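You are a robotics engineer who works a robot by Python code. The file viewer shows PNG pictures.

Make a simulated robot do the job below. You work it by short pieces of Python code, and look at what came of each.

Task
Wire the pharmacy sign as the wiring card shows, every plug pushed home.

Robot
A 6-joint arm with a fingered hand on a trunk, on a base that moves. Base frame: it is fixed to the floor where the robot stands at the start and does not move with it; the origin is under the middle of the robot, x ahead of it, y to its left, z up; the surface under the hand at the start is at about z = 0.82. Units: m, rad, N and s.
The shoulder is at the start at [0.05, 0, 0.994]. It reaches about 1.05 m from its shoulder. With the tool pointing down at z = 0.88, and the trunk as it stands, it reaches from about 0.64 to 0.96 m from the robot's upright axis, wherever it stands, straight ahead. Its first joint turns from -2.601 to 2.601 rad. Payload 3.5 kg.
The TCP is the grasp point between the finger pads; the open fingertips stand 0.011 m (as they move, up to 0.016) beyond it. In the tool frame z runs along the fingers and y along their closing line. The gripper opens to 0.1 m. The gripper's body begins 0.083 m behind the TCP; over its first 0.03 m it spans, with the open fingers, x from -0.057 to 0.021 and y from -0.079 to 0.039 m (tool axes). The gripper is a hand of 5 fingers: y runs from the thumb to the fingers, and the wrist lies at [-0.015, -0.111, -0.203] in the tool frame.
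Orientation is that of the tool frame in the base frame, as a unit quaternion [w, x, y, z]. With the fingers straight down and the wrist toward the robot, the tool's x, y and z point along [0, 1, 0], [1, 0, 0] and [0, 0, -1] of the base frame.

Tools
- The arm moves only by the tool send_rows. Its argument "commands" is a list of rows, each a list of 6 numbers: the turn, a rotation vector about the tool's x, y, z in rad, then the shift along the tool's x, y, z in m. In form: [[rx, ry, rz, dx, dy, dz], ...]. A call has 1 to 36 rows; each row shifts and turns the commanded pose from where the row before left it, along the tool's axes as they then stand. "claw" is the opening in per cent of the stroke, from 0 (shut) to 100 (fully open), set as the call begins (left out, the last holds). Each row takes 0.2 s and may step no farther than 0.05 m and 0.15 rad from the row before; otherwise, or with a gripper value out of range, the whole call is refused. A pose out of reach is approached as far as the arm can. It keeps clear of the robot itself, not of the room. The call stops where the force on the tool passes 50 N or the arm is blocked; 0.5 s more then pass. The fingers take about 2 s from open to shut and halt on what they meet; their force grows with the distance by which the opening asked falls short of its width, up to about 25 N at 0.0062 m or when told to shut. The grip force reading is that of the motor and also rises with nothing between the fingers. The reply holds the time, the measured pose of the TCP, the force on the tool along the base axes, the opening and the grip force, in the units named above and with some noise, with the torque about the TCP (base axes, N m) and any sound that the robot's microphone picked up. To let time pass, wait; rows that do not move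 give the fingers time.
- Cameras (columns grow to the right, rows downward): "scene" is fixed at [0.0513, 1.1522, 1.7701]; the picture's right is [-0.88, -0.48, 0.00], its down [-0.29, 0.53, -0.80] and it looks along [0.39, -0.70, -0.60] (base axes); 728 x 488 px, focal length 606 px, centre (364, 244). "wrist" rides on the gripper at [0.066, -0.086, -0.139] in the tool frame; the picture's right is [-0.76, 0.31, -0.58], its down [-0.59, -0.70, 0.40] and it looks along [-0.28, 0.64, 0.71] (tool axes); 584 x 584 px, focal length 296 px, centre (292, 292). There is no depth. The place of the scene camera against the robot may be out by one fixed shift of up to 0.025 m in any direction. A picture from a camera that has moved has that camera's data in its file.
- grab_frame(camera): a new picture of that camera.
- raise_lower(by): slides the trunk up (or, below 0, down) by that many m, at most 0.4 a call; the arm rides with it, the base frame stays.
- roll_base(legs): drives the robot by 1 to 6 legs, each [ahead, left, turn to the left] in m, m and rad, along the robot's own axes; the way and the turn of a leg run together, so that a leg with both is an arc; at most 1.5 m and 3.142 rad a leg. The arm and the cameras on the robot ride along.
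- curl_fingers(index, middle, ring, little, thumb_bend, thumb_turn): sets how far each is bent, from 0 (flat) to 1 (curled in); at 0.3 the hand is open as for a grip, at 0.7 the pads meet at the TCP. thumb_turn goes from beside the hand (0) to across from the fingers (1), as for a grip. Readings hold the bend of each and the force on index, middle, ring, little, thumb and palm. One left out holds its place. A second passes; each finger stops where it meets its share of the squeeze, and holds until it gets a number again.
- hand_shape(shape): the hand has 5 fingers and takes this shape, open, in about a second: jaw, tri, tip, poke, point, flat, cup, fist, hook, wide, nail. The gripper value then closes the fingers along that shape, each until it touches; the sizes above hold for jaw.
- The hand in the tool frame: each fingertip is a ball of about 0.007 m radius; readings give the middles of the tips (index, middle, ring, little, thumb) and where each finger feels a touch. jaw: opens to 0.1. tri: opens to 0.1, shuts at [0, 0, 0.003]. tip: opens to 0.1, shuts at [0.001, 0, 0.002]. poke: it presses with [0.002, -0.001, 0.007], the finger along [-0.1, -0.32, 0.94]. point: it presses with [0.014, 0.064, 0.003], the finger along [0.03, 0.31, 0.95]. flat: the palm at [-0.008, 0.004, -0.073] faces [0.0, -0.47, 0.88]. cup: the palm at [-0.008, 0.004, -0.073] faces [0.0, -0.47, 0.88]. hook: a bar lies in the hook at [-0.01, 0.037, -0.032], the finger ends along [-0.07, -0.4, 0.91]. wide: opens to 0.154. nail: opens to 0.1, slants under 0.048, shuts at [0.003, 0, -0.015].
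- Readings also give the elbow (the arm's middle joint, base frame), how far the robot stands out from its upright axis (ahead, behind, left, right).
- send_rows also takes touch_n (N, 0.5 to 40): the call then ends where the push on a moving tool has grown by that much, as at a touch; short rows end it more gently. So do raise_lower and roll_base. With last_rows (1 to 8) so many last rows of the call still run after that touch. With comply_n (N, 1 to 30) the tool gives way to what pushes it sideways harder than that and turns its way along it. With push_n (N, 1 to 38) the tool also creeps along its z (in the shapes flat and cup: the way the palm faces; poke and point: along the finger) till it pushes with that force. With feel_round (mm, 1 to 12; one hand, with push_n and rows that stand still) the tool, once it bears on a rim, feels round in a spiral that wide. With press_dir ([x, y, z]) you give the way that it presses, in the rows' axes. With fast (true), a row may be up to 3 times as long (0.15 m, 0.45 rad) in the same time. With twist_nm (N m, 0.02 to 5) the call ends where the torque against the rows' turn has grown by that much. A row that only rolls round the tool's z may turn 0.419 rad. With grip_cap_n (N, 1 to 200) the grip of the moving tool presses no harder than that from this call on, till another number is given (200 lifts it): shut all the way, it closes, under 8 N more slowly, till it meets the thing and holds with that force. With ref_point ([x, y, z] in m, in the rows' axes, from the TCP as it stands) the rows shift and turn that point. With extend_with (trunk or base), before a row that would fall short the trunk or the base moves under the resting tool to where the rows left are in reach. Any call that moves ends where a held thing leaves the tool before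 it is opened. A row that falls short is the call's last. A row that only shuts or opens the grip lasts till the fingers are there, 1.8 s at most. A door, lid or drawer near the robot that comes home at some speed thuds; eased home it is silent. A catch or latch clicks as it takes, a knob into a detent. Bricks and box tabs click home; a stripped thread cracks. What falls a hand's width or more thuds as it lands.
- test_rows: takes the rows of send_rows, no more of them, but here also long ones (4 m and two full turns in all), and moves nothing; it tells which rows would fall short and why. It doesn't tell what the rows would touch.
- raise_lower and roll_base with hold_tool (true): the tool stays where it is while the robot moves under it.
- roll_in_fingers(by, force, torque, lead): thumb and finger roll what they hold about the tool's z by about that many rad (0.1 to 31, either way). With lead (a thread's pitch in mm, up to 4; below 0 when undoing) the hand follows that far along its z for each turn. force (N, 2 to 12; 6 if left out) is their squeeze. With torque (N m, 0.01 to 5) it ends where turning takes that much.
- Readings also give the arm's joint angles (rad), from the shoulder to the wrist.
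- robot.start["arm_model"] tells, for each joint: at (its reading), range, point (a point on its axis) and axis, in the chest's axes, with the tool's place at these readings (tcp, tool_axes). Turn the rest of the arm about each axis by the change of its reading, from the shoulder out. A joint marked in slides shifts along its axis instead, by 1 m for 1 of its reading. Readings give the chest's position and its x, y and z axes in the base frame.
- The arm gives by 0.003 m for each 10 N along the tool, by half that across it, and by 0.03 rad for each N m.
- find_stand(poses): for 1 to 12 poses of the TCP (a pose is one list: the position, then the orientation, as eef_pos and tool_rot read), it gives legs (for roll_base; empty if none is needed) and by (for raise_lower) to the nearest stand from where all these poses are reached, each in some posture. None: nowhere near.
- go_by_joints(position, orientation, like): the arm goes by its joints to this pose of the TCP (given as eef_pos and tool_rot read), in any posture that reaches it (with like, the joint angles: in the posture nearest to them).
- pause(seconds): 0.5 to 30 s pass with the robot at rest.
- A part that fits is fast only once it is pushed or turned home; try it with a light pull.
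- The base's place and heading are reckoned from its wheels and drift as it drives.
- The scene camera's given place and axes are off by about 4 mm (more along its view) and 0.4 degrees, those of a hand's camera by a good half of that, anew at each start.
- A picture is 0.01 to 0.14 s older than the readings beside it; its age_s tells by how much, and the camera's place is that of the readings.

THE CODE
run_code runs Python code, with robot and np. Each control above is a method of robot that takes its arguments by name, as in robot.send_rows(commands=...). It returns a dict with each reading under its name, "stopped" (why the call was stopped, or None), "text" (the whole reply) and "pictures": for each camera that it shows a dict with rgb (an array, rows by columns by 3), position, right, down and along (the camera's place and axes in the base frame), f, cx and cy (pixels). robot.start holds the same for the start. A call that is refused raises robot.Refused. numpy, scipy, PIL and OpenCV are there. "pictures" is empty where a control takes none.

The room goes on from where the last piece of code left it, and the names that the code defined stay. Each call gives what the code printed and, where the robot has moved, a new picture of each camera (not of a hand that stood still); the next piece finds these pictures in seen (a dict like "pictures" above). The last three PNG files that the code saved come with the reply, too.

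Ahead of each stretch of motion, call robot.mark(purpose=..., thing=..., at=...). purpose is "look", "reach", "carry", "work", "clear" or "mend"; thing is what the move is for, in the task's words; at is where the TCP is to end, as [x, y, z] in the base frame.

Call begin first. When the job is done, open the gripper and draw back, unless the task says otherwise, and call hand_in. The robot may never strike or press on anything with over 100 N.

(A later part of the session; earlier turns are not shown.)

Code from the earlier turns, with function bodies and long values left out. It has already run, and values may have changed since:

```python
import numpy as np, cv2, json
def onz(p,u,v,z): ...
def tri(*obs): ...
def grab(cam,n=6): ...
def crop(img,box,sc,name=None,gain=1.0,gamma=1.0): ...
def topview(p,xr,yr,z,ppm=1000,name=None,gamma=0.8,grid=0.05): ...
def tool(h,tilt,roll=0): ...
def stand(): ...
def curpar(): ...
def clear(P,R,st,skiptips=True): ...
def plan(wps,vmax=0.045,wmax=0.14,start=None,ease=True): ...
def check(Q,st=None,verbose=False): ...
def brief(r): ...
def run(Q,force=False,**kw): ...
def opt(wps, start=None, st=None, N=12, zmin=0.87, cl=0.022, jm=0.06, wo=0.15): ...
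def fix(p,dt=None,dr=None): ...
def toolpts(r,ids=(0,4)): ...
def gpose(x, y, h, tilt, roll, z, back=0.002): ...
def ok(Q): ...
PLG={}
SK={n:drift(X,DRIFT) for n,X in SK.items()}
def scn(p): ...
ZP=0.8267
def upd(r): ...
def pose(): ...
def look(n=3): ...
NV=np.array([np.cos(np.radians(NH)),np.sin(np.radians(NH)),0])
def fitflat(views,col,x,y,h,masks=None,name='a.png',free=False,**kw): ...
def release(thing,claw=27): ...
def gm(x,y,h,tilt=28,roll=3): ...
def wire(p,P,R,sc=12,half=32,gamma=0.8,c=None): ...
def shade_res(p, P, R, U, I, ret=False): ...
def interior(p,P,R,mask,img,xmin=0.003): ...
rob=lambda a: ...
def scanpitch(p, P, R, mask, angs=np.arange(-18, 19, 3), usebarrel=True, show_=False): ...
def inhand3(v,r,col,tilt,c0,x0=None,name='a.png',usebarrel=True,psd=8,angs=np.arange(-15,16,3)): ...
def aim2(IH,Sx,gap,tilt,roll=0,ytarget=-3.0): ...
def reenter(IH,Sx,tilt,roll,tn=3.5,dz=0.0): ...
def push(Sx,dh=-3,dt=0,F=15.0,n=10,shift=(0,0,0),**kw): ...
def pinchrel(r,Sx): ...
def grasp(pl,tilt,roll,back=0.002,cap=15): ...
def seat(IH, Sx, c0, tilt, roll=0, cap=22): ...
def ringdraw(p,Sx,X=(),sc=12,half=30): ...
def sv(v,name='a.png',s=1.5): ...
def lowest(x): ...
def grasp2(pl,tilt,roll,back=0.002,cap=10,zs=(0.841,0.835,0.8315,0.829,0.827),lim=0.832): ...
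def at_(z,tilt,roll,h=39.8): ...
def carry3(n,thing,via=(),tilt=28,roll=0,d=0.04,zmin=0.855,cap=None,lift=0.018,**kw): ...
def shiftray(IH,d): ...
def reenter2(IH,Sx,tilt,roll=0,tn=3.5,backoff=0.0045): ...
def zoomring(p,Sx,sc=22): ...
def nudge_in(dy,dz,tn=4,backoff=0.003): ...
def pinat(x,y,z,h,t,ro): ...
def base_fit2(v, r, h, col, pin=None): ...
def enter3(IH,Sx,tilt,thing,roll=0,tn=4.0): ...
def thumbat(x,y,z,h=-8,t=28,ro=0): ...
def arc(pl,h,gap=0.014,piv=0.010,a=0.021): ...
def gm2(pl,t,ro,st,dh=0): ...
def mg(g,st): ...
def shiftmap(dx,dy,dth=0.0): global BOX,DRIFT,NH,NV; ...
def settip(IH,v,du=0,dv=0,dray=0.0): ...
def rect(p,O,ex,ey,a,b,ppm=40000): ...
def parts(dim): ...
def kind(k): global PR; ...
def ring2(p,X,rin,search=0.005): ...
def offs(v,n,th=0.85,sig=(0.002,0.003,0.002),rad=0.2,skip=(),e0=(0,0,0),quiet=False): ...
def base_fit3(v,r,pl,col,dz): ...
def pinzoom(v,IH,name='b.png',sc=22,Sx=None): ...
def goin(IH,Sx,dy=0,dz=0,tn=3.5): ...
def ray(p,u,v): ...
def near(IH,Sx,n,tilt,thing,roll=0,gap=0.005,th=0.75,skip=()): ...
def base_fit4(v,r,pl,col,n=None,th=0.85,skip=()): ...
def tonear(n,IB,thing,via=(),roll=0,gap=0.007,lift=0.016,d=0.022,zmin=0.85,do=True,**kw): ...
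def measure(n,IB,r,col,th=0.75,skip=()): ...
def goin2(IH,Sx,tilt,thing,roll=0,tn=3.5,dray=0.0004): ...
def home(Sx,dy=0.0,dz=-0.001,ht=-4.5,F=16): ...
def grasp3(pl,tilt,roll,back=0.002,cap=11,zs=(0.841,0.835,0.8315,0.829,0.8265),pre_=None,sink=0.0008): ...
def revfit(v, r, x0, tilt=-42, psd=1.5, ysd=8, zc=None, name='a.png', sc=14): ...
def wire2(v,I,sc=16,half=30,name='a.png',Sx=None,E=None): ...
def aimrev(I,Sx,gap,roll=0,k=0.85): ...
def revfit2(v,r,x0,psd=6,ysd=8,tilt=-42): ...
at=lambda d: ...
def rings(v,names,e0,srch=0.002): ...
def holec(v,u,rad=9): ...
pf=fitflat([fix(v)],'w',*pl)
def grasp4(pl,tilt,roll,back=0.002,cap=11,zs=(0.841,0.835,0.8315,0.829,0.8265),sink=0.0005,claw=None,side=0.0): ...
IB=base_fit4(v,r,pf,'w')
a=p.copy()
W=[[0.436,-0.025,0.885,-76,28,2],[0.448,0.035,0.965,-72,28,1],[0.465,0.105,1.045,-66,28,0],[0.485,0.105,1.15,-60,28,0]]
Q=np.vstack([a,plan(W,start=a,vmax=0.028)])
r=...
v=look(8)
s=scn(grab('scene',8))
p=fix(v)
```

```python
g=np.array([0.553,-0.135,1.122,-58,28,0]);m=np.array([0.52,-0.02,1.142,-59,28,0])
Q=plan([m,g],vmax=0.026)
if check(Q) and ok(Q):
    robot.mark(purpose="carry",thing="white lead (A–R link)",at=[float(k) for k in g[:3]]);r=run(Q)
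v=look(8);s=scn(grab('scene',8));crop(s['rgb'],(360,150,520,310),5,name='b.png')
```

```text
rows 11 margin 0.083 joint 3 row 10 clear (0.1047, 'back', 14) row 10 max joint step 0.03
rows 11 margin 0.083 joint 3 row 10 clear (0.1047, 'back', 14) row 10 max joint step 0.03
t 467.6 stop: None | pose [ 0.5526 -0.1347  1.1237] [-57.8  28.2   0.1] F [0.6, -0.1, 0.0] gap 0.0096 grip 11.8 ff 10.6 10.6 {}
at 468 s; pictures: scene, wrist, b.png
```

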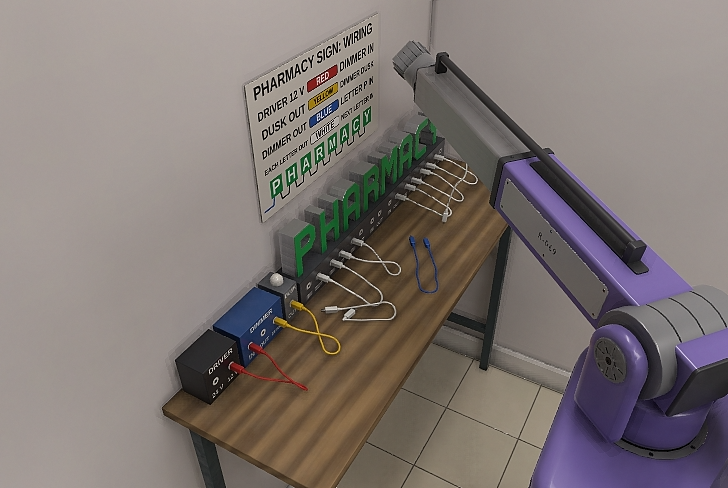

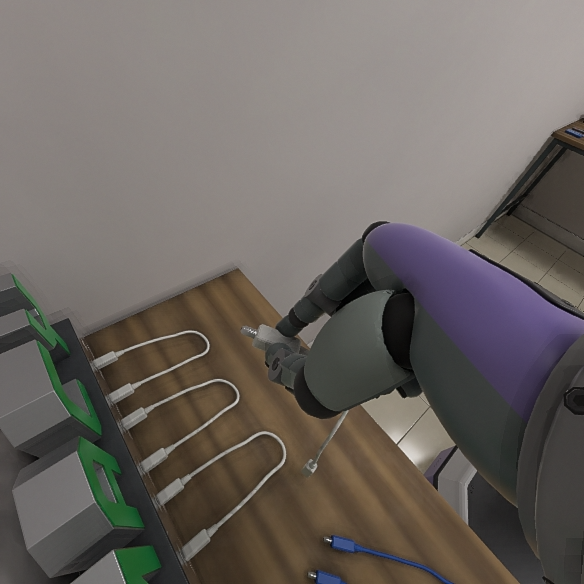

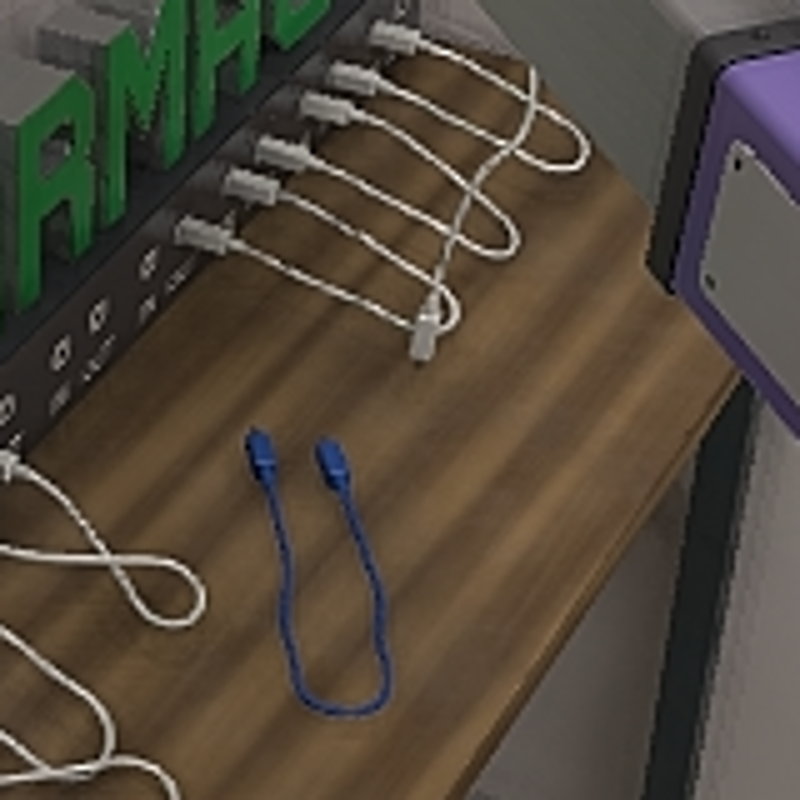

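```python
v=look(16);print(IB['x'],r['touch'],r['fingertips'][0],r['fingertips'][4])
I1=inhand3(v,r,'w',28,IB['x'][:3],x0=IB['x']+[0,0,0,0,8,0],usebarrel=True,psd=12,name='a.png');pinzoom(v,I1);crop(v['rgb'],(232,310,312,370),14,name='c.png',gamma=0.9)
```

```text
[ 0.0014  0.0014  0.0067  2.7278 -0.2326 -4.4872] [[0.0021, 0.0098, 0.0014], None, None, None, [0.0014, -0.0021, 0.0012]] [0.0018, 0.0124, 0.0026] [0.0021, -0.008, -0.0001]
in hand c [3.5 4.  6.6] ypr [ 4.1  8.1 -4.5] contacts [[-3.5, -5.8, 4.0], [-3.4, 6.1, 4.8]] tip [25.4  2.4 14.5]
scan {-15: np.float64(16.6), -12: np.float64(12.6), -9: np.float64(9.1), -6: np.float64(5.9), -3: np.float64(3.4), 0: np.float64(1.7), 3: np.float64(0.4), 6: np.float64(0.0), 9: np.float64(2.1), 12: np.float64(8.8), 15: np.float64(24.7)}
  final c [3.6 4.1 6.6] ypr [ 5.3  9.6 -4.5] pitch sd 3.8 tip [25.6  2.  13.9]
at 468 s; pictures: a.png, b.png, c.png
```

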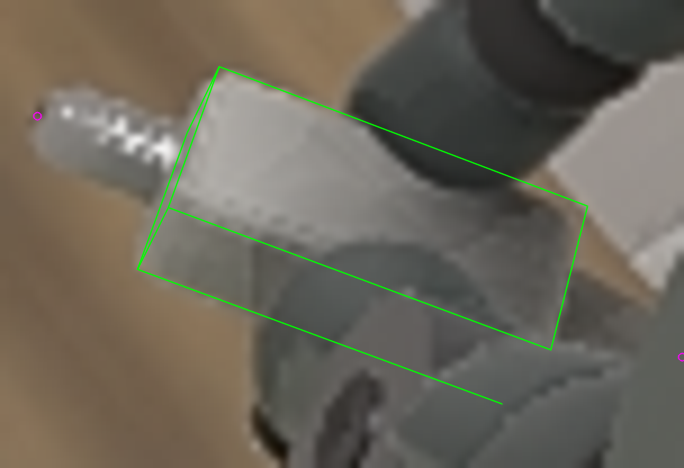

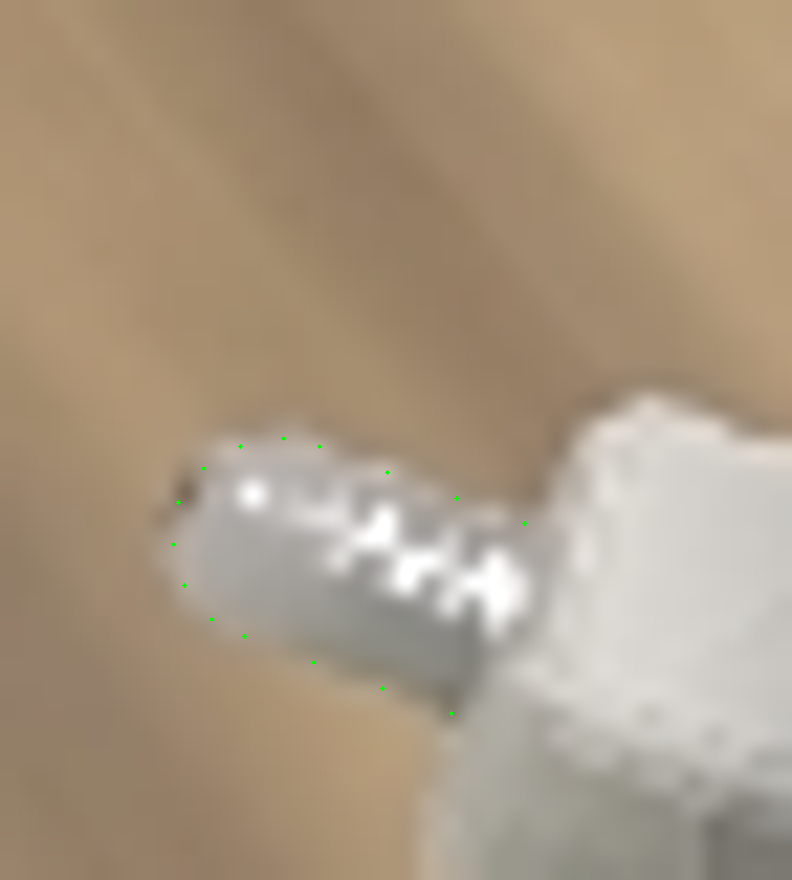

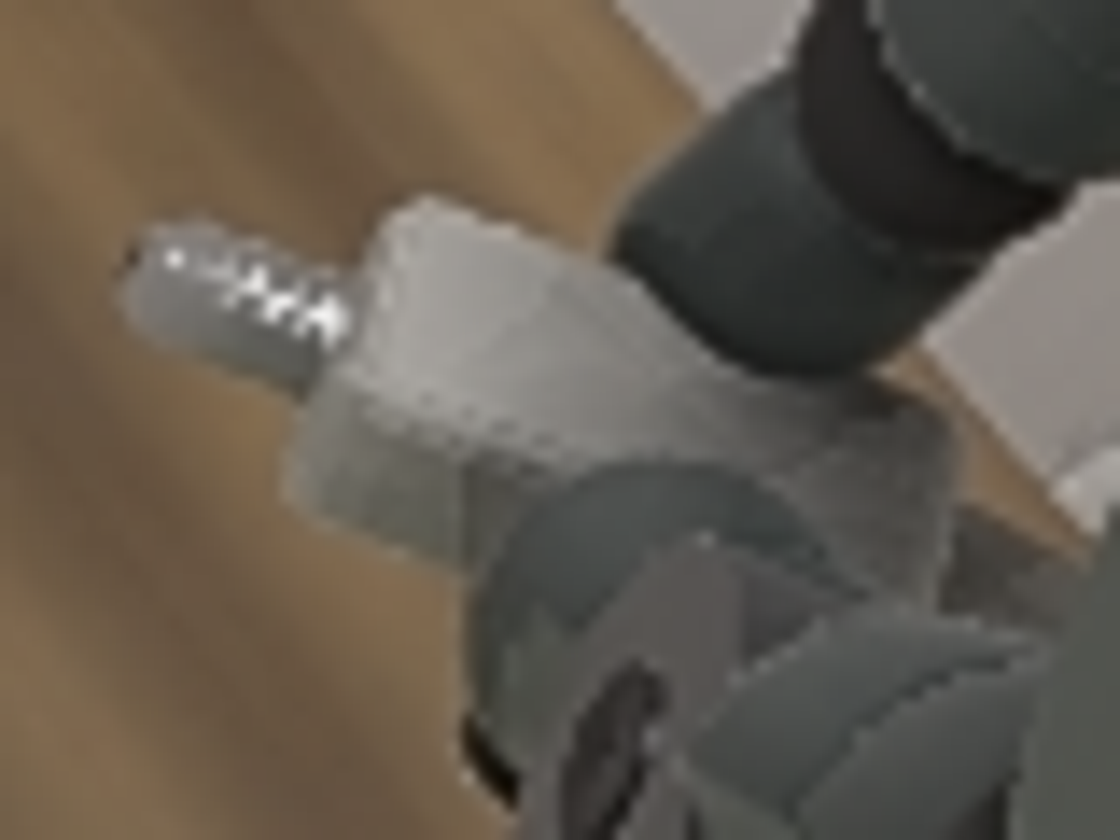

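```python
J=dict(I1);J['x']=I1['x'].copy();J['x'][4]=6.0;J['x'][3]=1.0;J['tilt']=28
g=aim2(J,SK['Aout'],0.009,28,0);print(g);b=g-np.r_[NV*0.014,0,0,0]
W=[[0.552,-0.131,1.104,-58,28,0],[0.541,-0.095,1.088,-57,28,0],[0.533,-0.058,1.06,-54,28,0],[0.532,-0.005,1.01,-45,27,0],[0.558,0.05,0.955,-27,26,0],[0.595,0.088,0.90,-9,24,0],b]
Q=np.vstack([plan(W,vmax=0.022),g-np.r_[NV*0.005,0,0,0],g-np.r_[NV*0.001,0,0,0],g])
gg=g+np.r_[NV*0.021,0,0,0];print('seated clearance',clear(gg[:3],tool(*gg[3:]),stand()))
if check(Q) and ok(Q):
    robot.mark(purpose="carry",thing="white plug to A OUT",at=[float(k) for k in g[:3]]);r=run(Q);print(r['touch'],r['fingertips'][0],r['fingertips'][4])
v=look(16);S2=SK['Aout']+offs(v,'Aout',th=0.75,rad=0.13,skip=('Ain','Hout'))
IH=inhand3(v,r,'w',28,I1['x'][:3],x0=I1['x'],usebarrel=False,psd=12);Pt,Rt=pose();print('tip-socket mm',np.round((Pt+Rt@IH['tip']-S2)*1000,1));_=pinzoom(v,IH,Sx=S2)
```

```text
[ 0.6347  0.0992  0.8669 -4.4842 22.9124 -0.3553]
seated clearance (-0.0003, 'letters', 12)
rows 22 margin 0.098 joint 3 row 0 clear (0.0185, 'letters', 12) row 21 max joint step 0.08
rows 22 margin 0.098 joint 3 row 0 clear (0.0185, 'letters', 12) row 21 max joint step 0.08
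t 473.0 stop: None | pose [0.633  0.0994 0.865 ] [-4.4 23.1 -0.2] F [-0.3, 0.0, 0.6] gap 0.0123 grip 12.3 ff 10.0 10.0 {}
[[0.001, 0.0098, 0.0034], None, None, None, [0.0014, -0.0021, 0.0016]] [0.0009, 0.0128, 0.003] [0.0026, -0.0072, 0.0007]
Aout offset mm [ 0.5 -0.1 -0.6] sd [0.2 0.6 1. ] {'Aout': 0.88, 'Rin': 0.81} rms 0.36
in hand c [2.5 3.3 6.8] ypr [ 0.6 10.9 -1. ] contacts [[-2.5, -6.5, 2.7], [-2.6, 5.4, 4.7]] tip [24.8  3.1 13.6]
scan {-15: np.float64(15.5), -12: np.float64(9.4), -9: np.float64(2.5), -6: np.float64(0.0), -3: np.float64(0.7), 0: np.float64(2.7), 3: np.float64(6.9), 6: np.float64(16.0), 9: np.float64(31.4), 12: np.float64(53.3), 15: np.float64(72.2)}
  final c [2.6 3.3 6.8] ypr [-2.1  7.  -0.4] pitch sd 2.7 tip [24.4  4.1 15.2]
tip-socket mm [-12.8  -2.   -3. ]
at 473 s; pictures: scene, wrist, a.png, b.png
```

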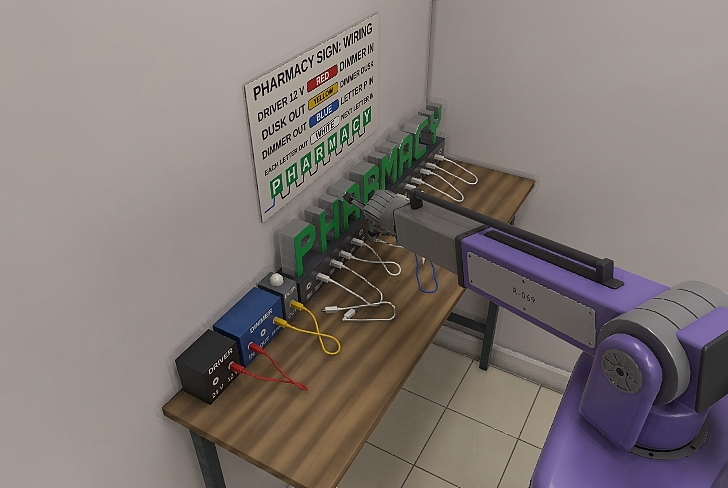

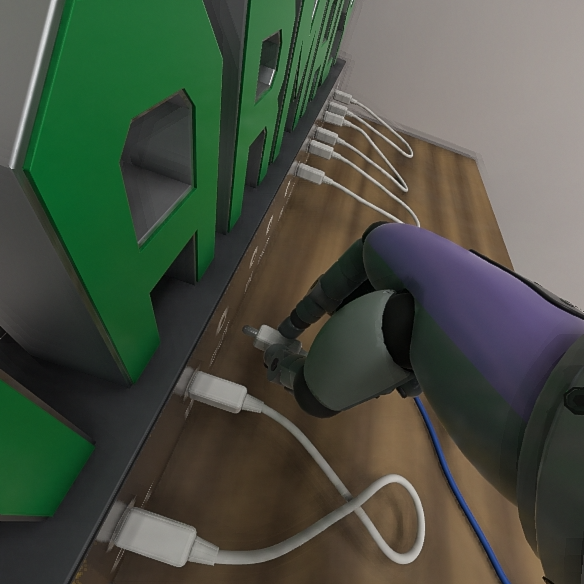

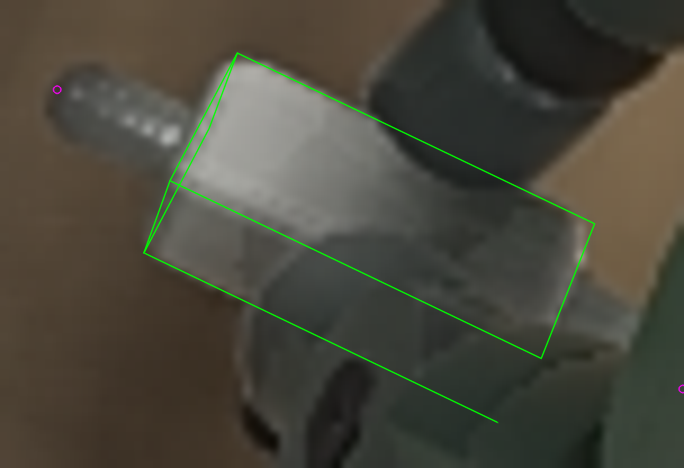

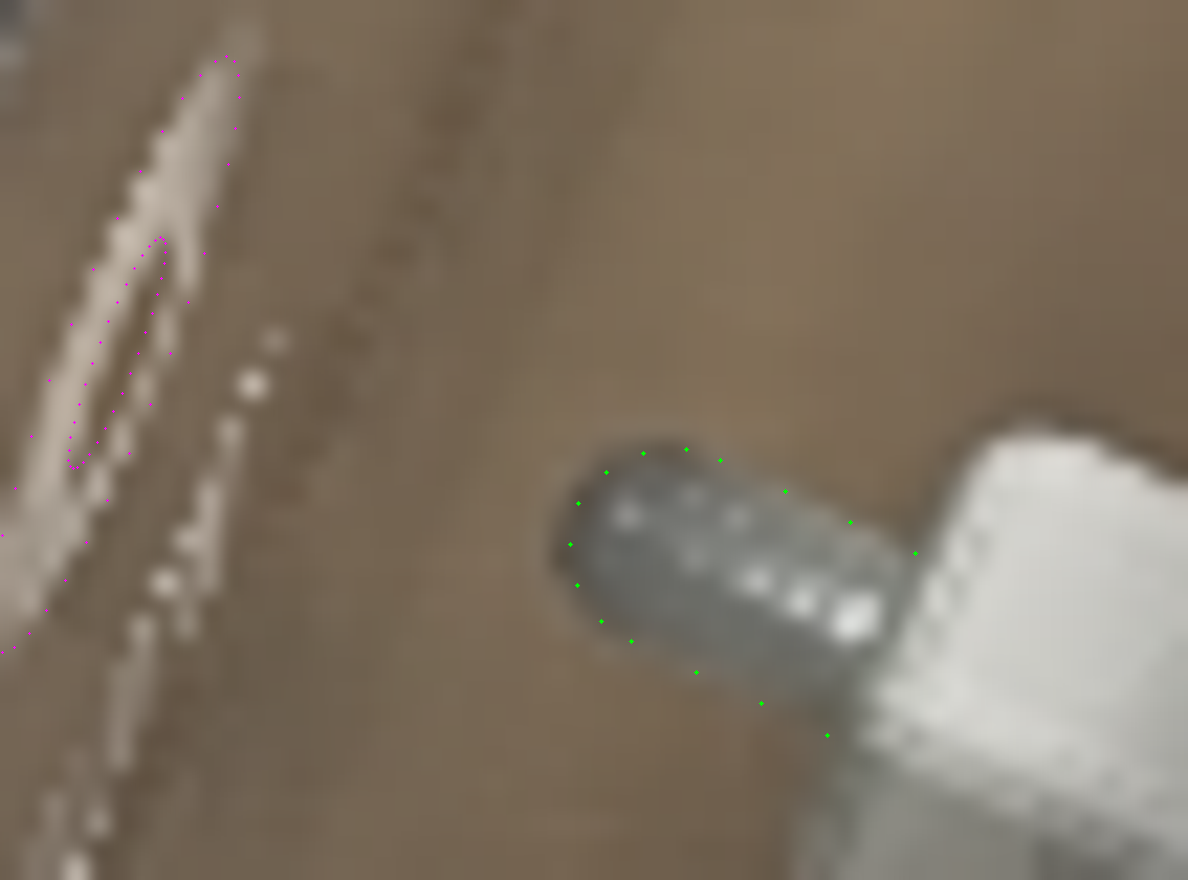

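```python
IH2=settip(IH,v,-0.7,-0.3,0.0);IH2['x']=IH['x'].copy();IH2['x'][4]=3.0;Sx=S2
r,v=goin2(IH2,Sx,28,"white plug into A OUT",dray=0.0003);_=pinzoom(v,IH2)
```

```text
tip [24.8  4.1 15.3]
rows 5 margin 0.646 joint 1 row 0 clear (0.0127, 'letters', 12) row 4 max joint step 0.01
t 474.8 stop: stopped in row 5: the force on the tool changed by as much as was asked; the commanded pose now lies on the row's line, as far along as the tool got | pose [0.6485 0.0995 0.8678] [-1.7 25.2 -0.3] F [0.4, -0.8, 0.9] gap 0.0149 grip 11.8 ff 10.3 9.3 {}
tip-socket mm [ 4.8 -1.   0.4] None
pinch-socket mm [-23.3  -1.    2.6]
[[0.0013, 0.0113, 0.003], None, None, None, [-0.0009, -0.001, 0.0004]] [0.0013, 0.0138, 0.0023] [0.0002, -0.0071, 0.0008]
at 475 s; pictures: scene, wrist, a.png, b.png
```

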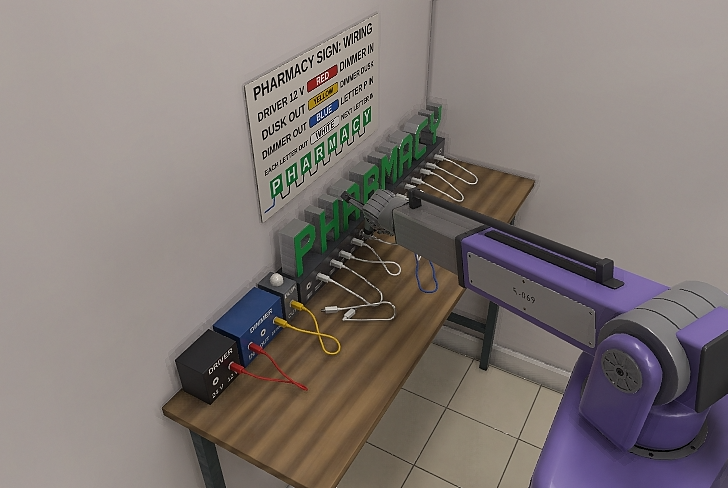

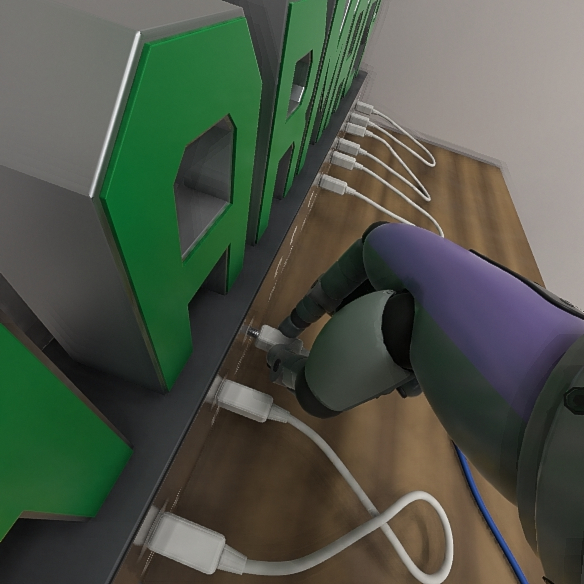

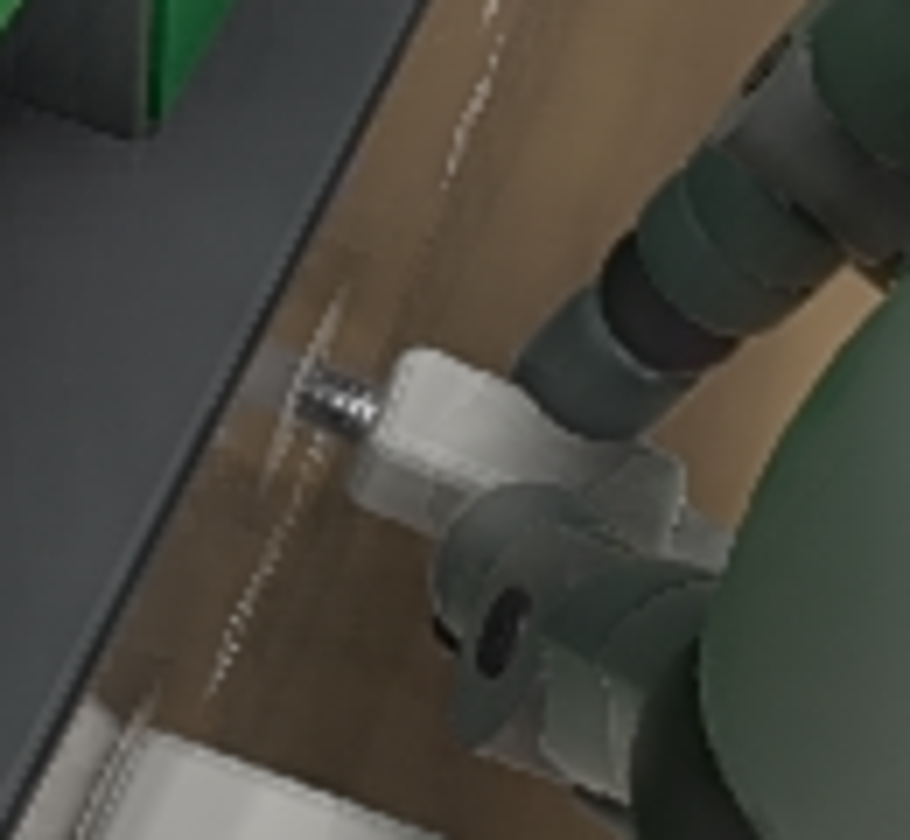

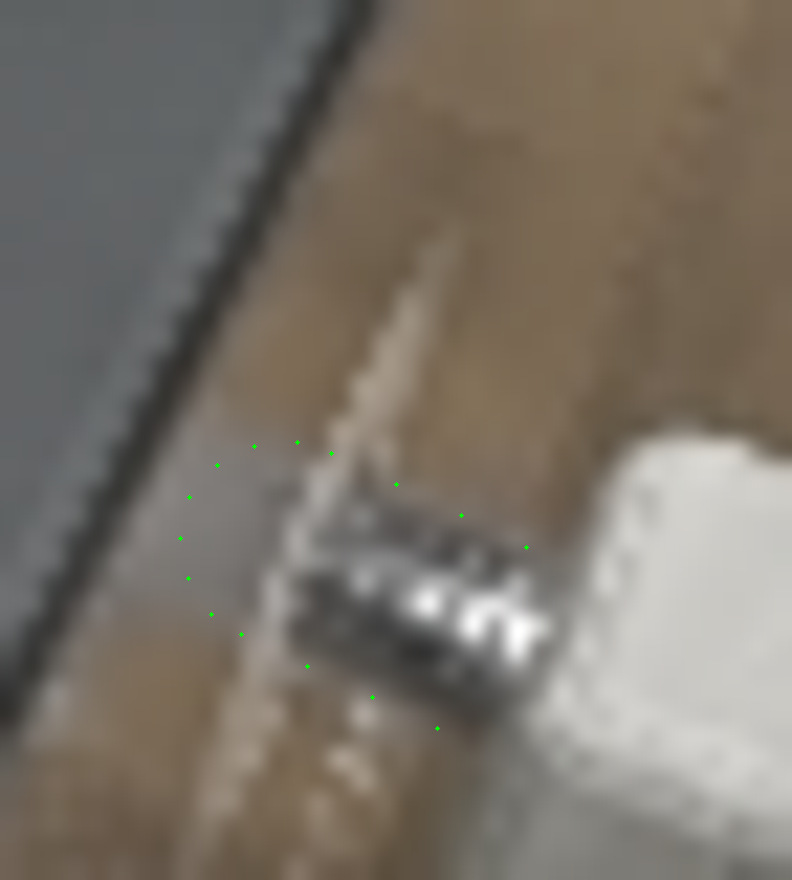

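```python
r,v,m=home(Sx,dz=0.0003,ht=-3.5);print(r.get('heard'))
```

```text
rows 10 margin 0.654 joint 1 row 0 clear (0.0123, 'letters', 12) row 2 max joint step 0.01
t 477.0 stop: None | pose [0.6537 0.0987 0.8696] [-3.4 25.1 -0.1] F [-13.2, -1.0, 2.7] gap 0.0103 grip 22.1 ff 20.5 20.7 {'mean force': [-12.03, -1.08, 1.88]}
pinch-socket mm [-18.8  -3.3   5.2]
[[-0.0006, 0.0125, 0.0008], None, None, None, [-0.0026, -0.0004, 0.0007]] [0.0013, 0.0138, 0.0023] [-0.0032, -0.0039, 0.0001]
None
at 477 s; pictures: scene, wrist, a.png
```

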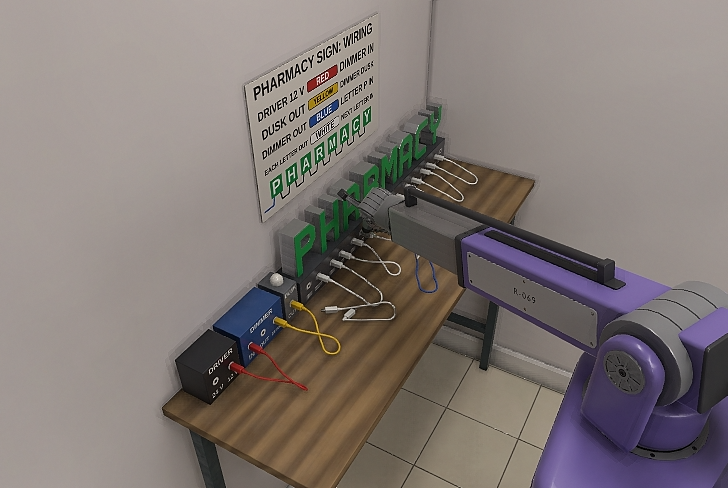

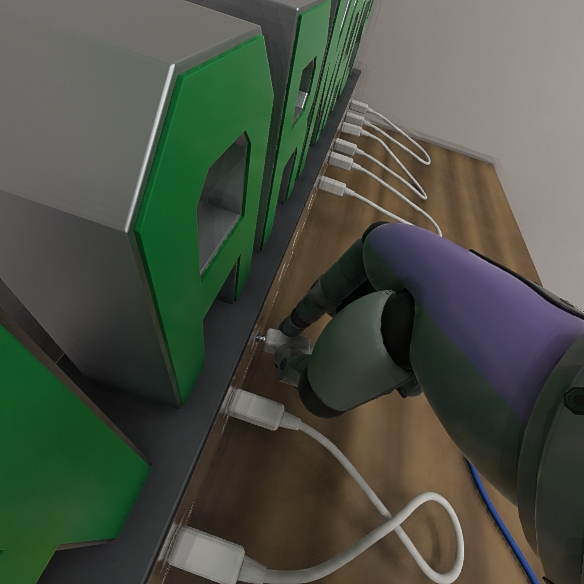

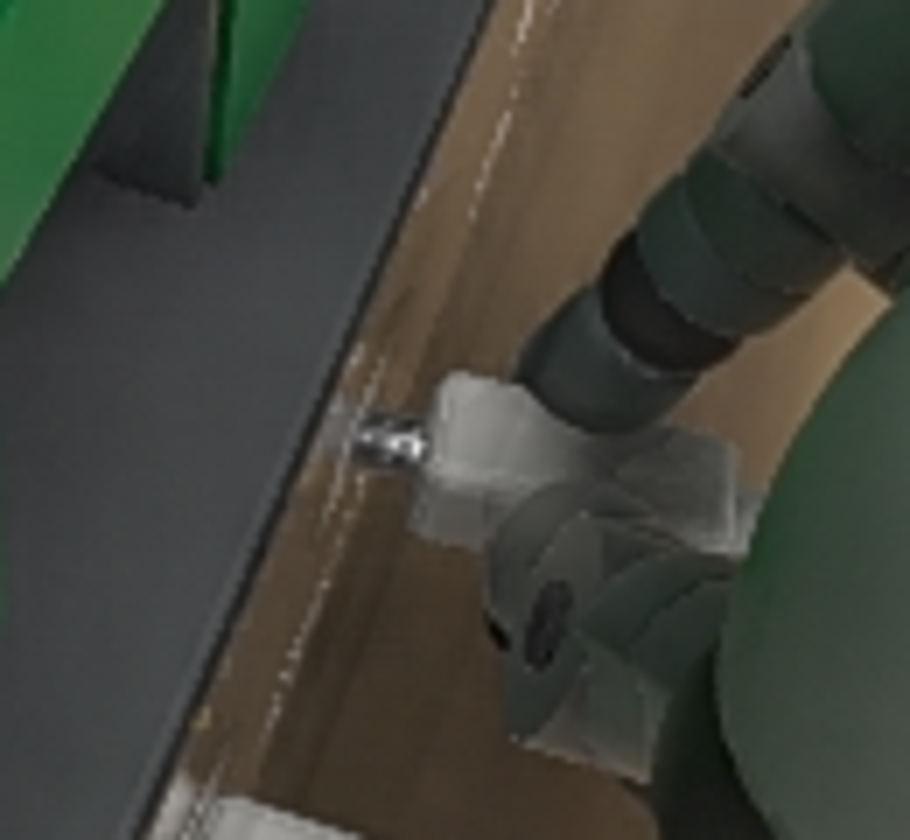

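```python
r,v=push(Sx,dh=1.5,shift=(0,0.0042,-0.0018),F=17,n=9);pinchrel(r,Sx);print(r['touch'],r['fingertips'][0],r['fingertips'][4],r.get('heard'))
crop(v['rgb'],(205,275,335,395),7,name='a.png',gamma=0.8)
```

```text
rows 9 margin 0.658 joint 1 row 2 clear (0.0078, 'letters', 12) row 0 max joint step 0.01
t 479.0 stop: None | pose [0.6606 0.1024 0.8698] [-2.2 25.3 -0.4] F [-12.6, -0.5, 3.7] gap 0.0091 grip 22.1 ff 19.6 18.9 {'mean force': [-11.33, -0.63, 3.35], 'heard': 'snap'}
pinch-socket mm [-11.7   1.    5. ]
[[0.0003, 0.012, 0.0011], None, None, None, [0.0004, 0.0001, 0.0004]] [0.0013, 0.0138, 0.0023] [-0.0002, -0.0039, -0.0002] snap
at 479 s; pictures: scene, wrist, a.png
```

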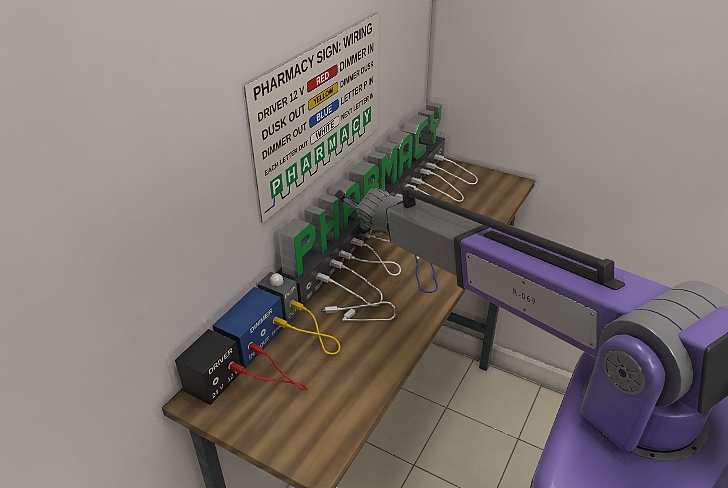

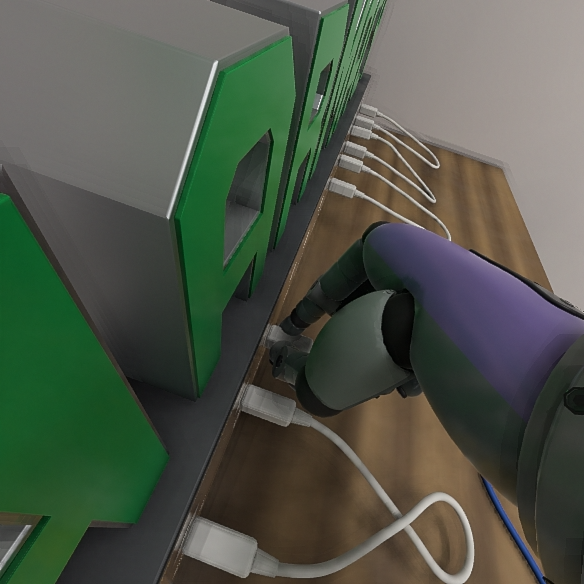

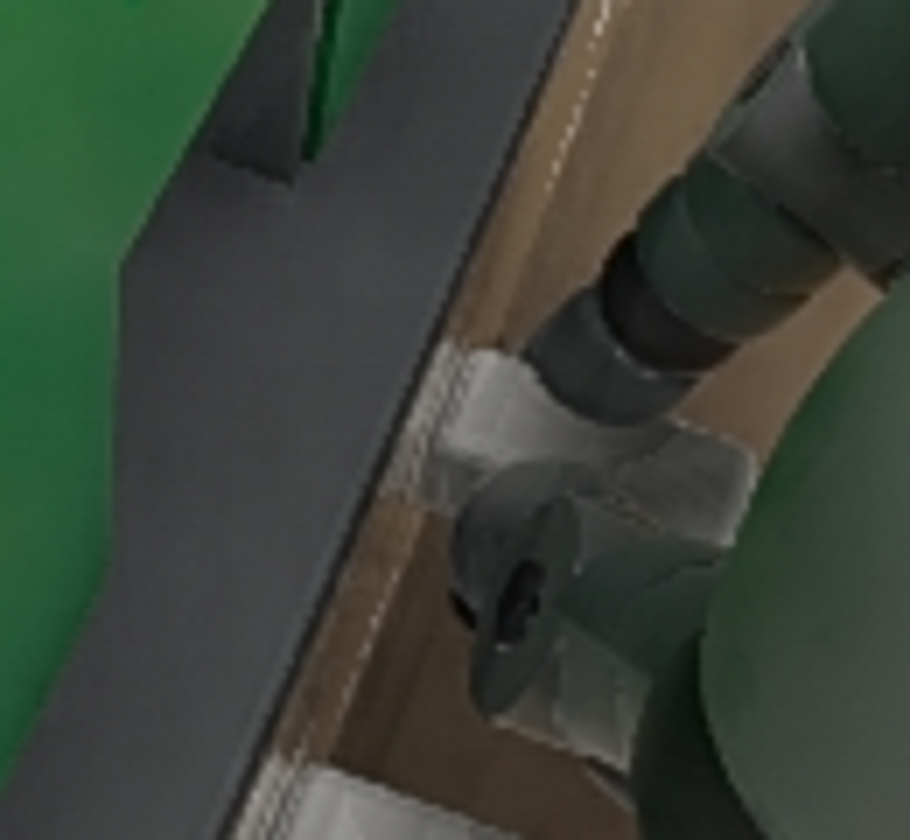

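```python
r=release("white plug in A OUT",claw=27)
g=np.array([0.535,-0.012,0.895,-48,28,2]);Q=opt([[0.605,0.075,0.905,-12,27,1],g],zmin=0.885)
if check(Q) and ok(Q):
    robot.mark(purpose="reach",thing="white lead's second plug (for R IN)",at=[0.515,-0.045,0.83]);r=run(Q)
v=look(8);topview(fix(v),(0.42,0.66),(-0.16,0.12),ZP,3500,'b.png')
```

```text
t 482.4 stop: None | pose [0.6548 0.1029 0.8909] [-1.7 25.3 -0.4] F [-0.5, 0.0, -0.5] gap 0.0256 grip 0.0 ff 0.1 0.0 {}
rows 8 margin 0.608 joint 3 row 7 clear (0.0433, 'letters', 12) row 0 max joint step 0.11
rows 8 margin 0.608 joint 3 row 7 clear (0.0433, 'letters', 12) row 0 max joint step 0.11
t 485.0 stop: None | pose [ 0.5337 -0.0114  0.893 ] [-48.   27.8   1.7] F [0.2, 0.6, 0.3] gap 0.0249 grip 0.1 ff 0.1 0.0 {}
at 485 s; pictures: scene, wrist, b.png
```

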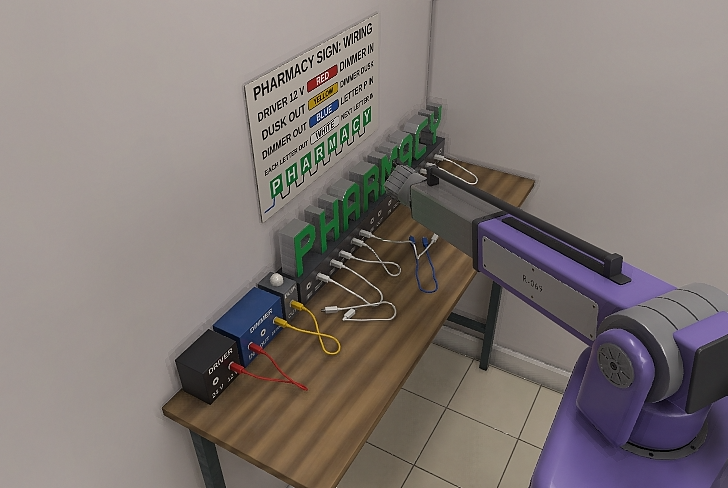

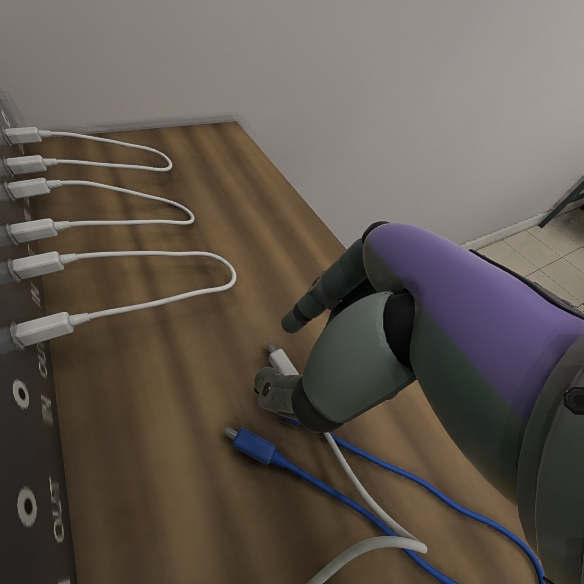

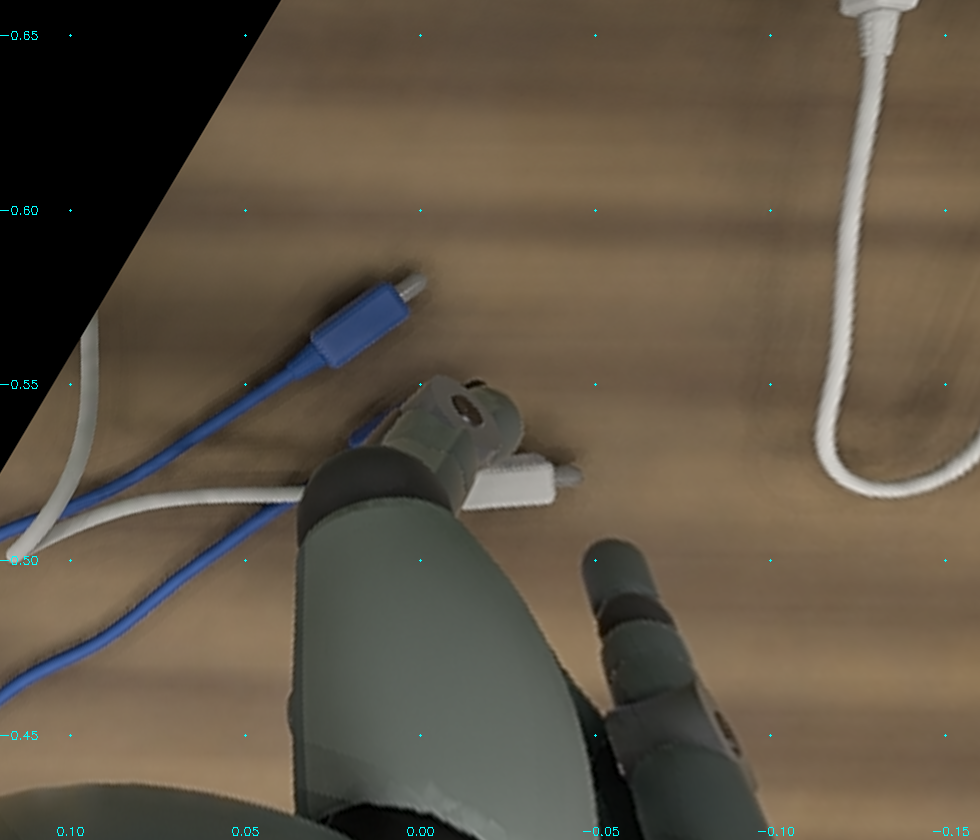

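```python
s=scn(grab('scene',16));topview(s,(0.42,0.68),(-0.10,0.20),ZP,3500,'b.png');pf=fitflat([fix(v)],'w',0.522,-0.023,-85)
crop(v['rgb'],(200,320,460,584),4,name='c.png')
for h in (-85,-78): print(h,[(t,ro,gm(pf[0],pf[1],h,t,ro)) for t in (20,28) for ro in (2,5)])
```

```text
flat [ 0.5228 -0.007   0.8267] [-60.6   0.   -0. ]
-85 [(20, 2, ' 0.09  0.12/3 c0.014'), (20, 5, ' 0.14  0.16/3 c0.021'), (28, 2, ' 0.15  0.18/3 c0.014'), (28, 5, ' 0.19  0.22/3 c0.015')]
-78 [(20, 2, ' 0.17  0.20/3 c0.023'), (20, 5, ' 0.21  0.24/3 c0.021'), (28, 2, ' 0.24  0.27/3 c0.017'), (28, 5, ' 0.28  0.31/3 c0.015')]
at 485 s; pictures: b.png, a.png, c.png
```

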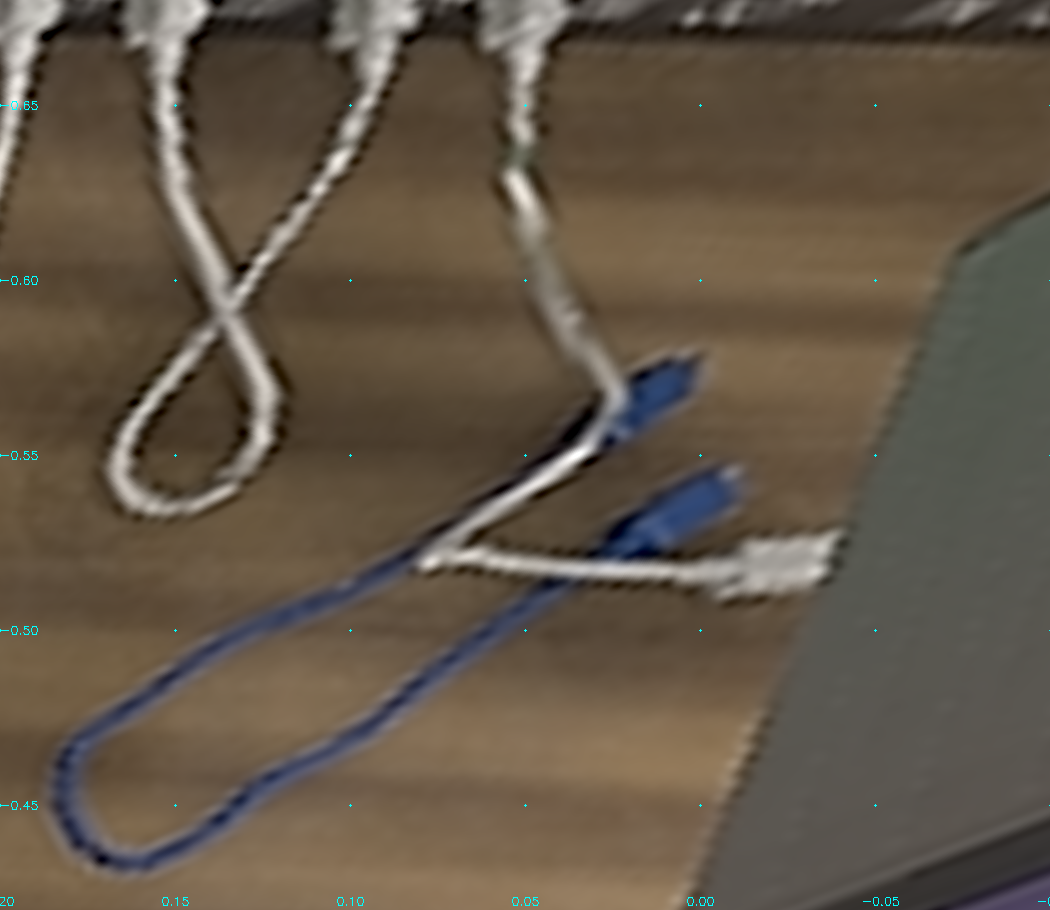

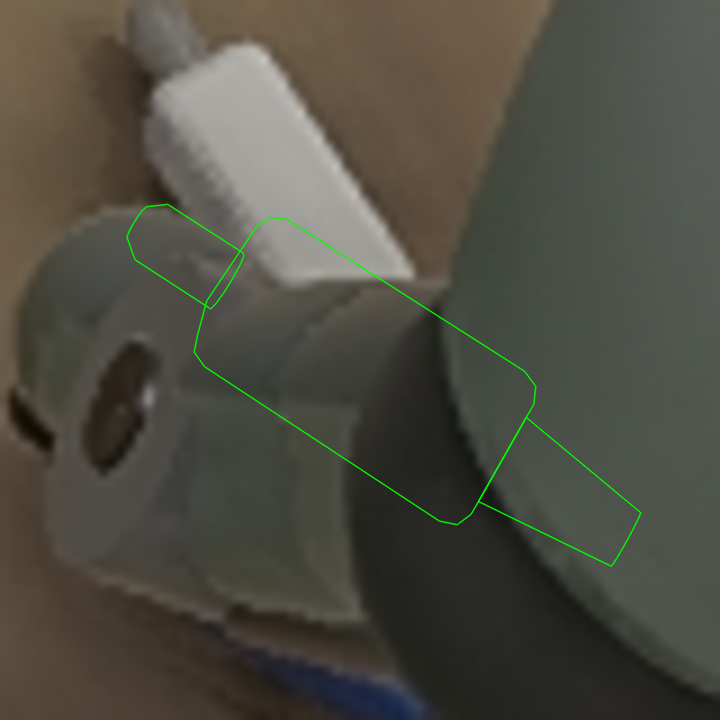

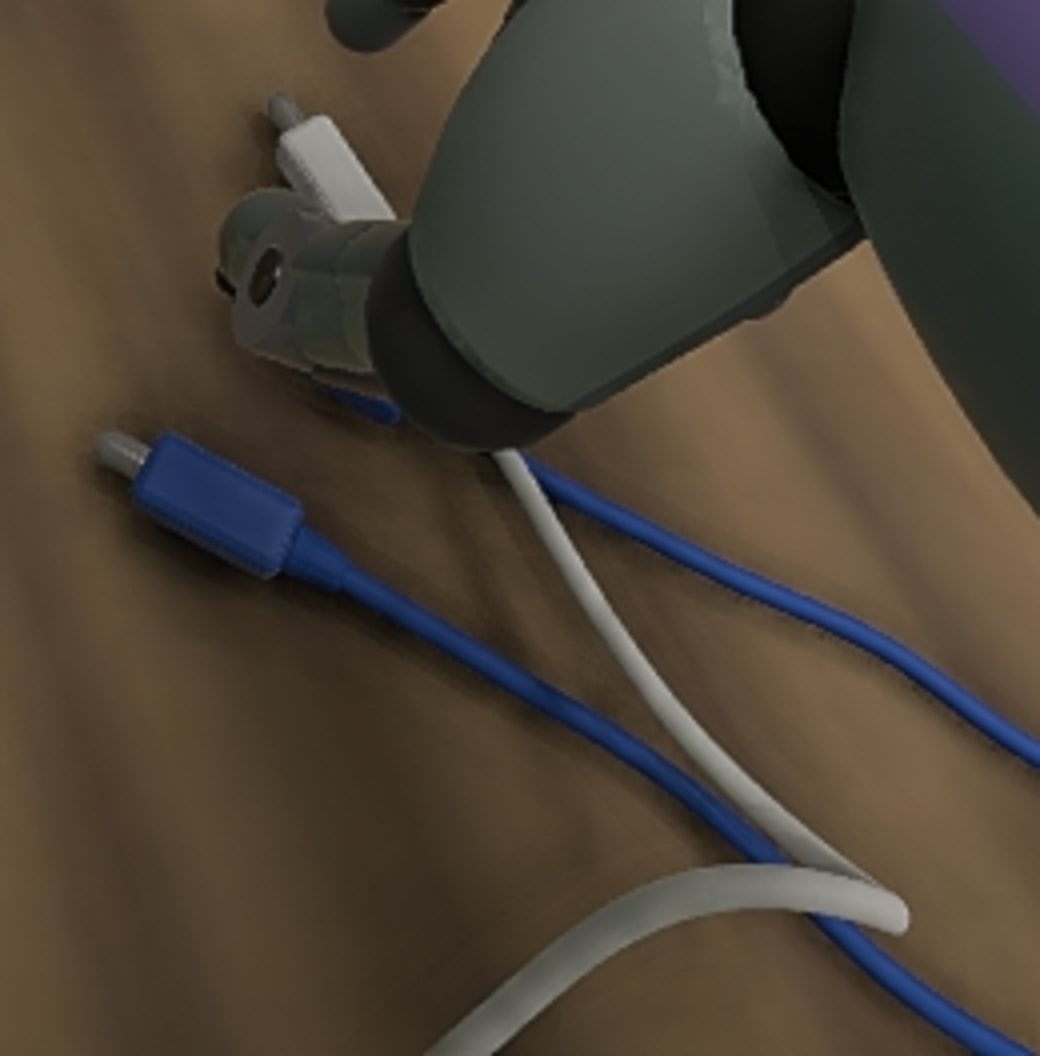

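```python
pl=np.array([0.5215,-0.0235,-84]);g=gpose(0.5190,-0.0237,-84,27,3,0.85,0.001)
Q=plan([[0.524,-0.018,0.872,-72,27,3],g])
if check(Q) and ok(Q): r=run(Q)
v=look(10);pf=fitflat([fix(v)],'w',*pl);topview(fix(v),(0.47,0.60),(-0.08,0.08),ZP,6000,'b.png')
```

```text
rows 6 margin 0.164 joint 3 row 5 clear (0.0265, 'letters', 13) row 5 max joint step 0.10
rows 6 margin 0.164 joint 3 row 5 clear (0.0265, 'letters', 13) row 5 max joint step 0.10
t 486.5 stop: None | pose [ 0.5179 -0.0199  0.8529] [-83.9  26.9   3.1] F [-0.8, -0.7, 0.2] gap 0.0249 grip 0.1 ff 0.1 0.0 {}
flat [ 0.5206 -0.0233  0.8267] [-86.7  -0.   -0. ]
at 487 s; pictures: scene, wrist, a.png, b.png
```

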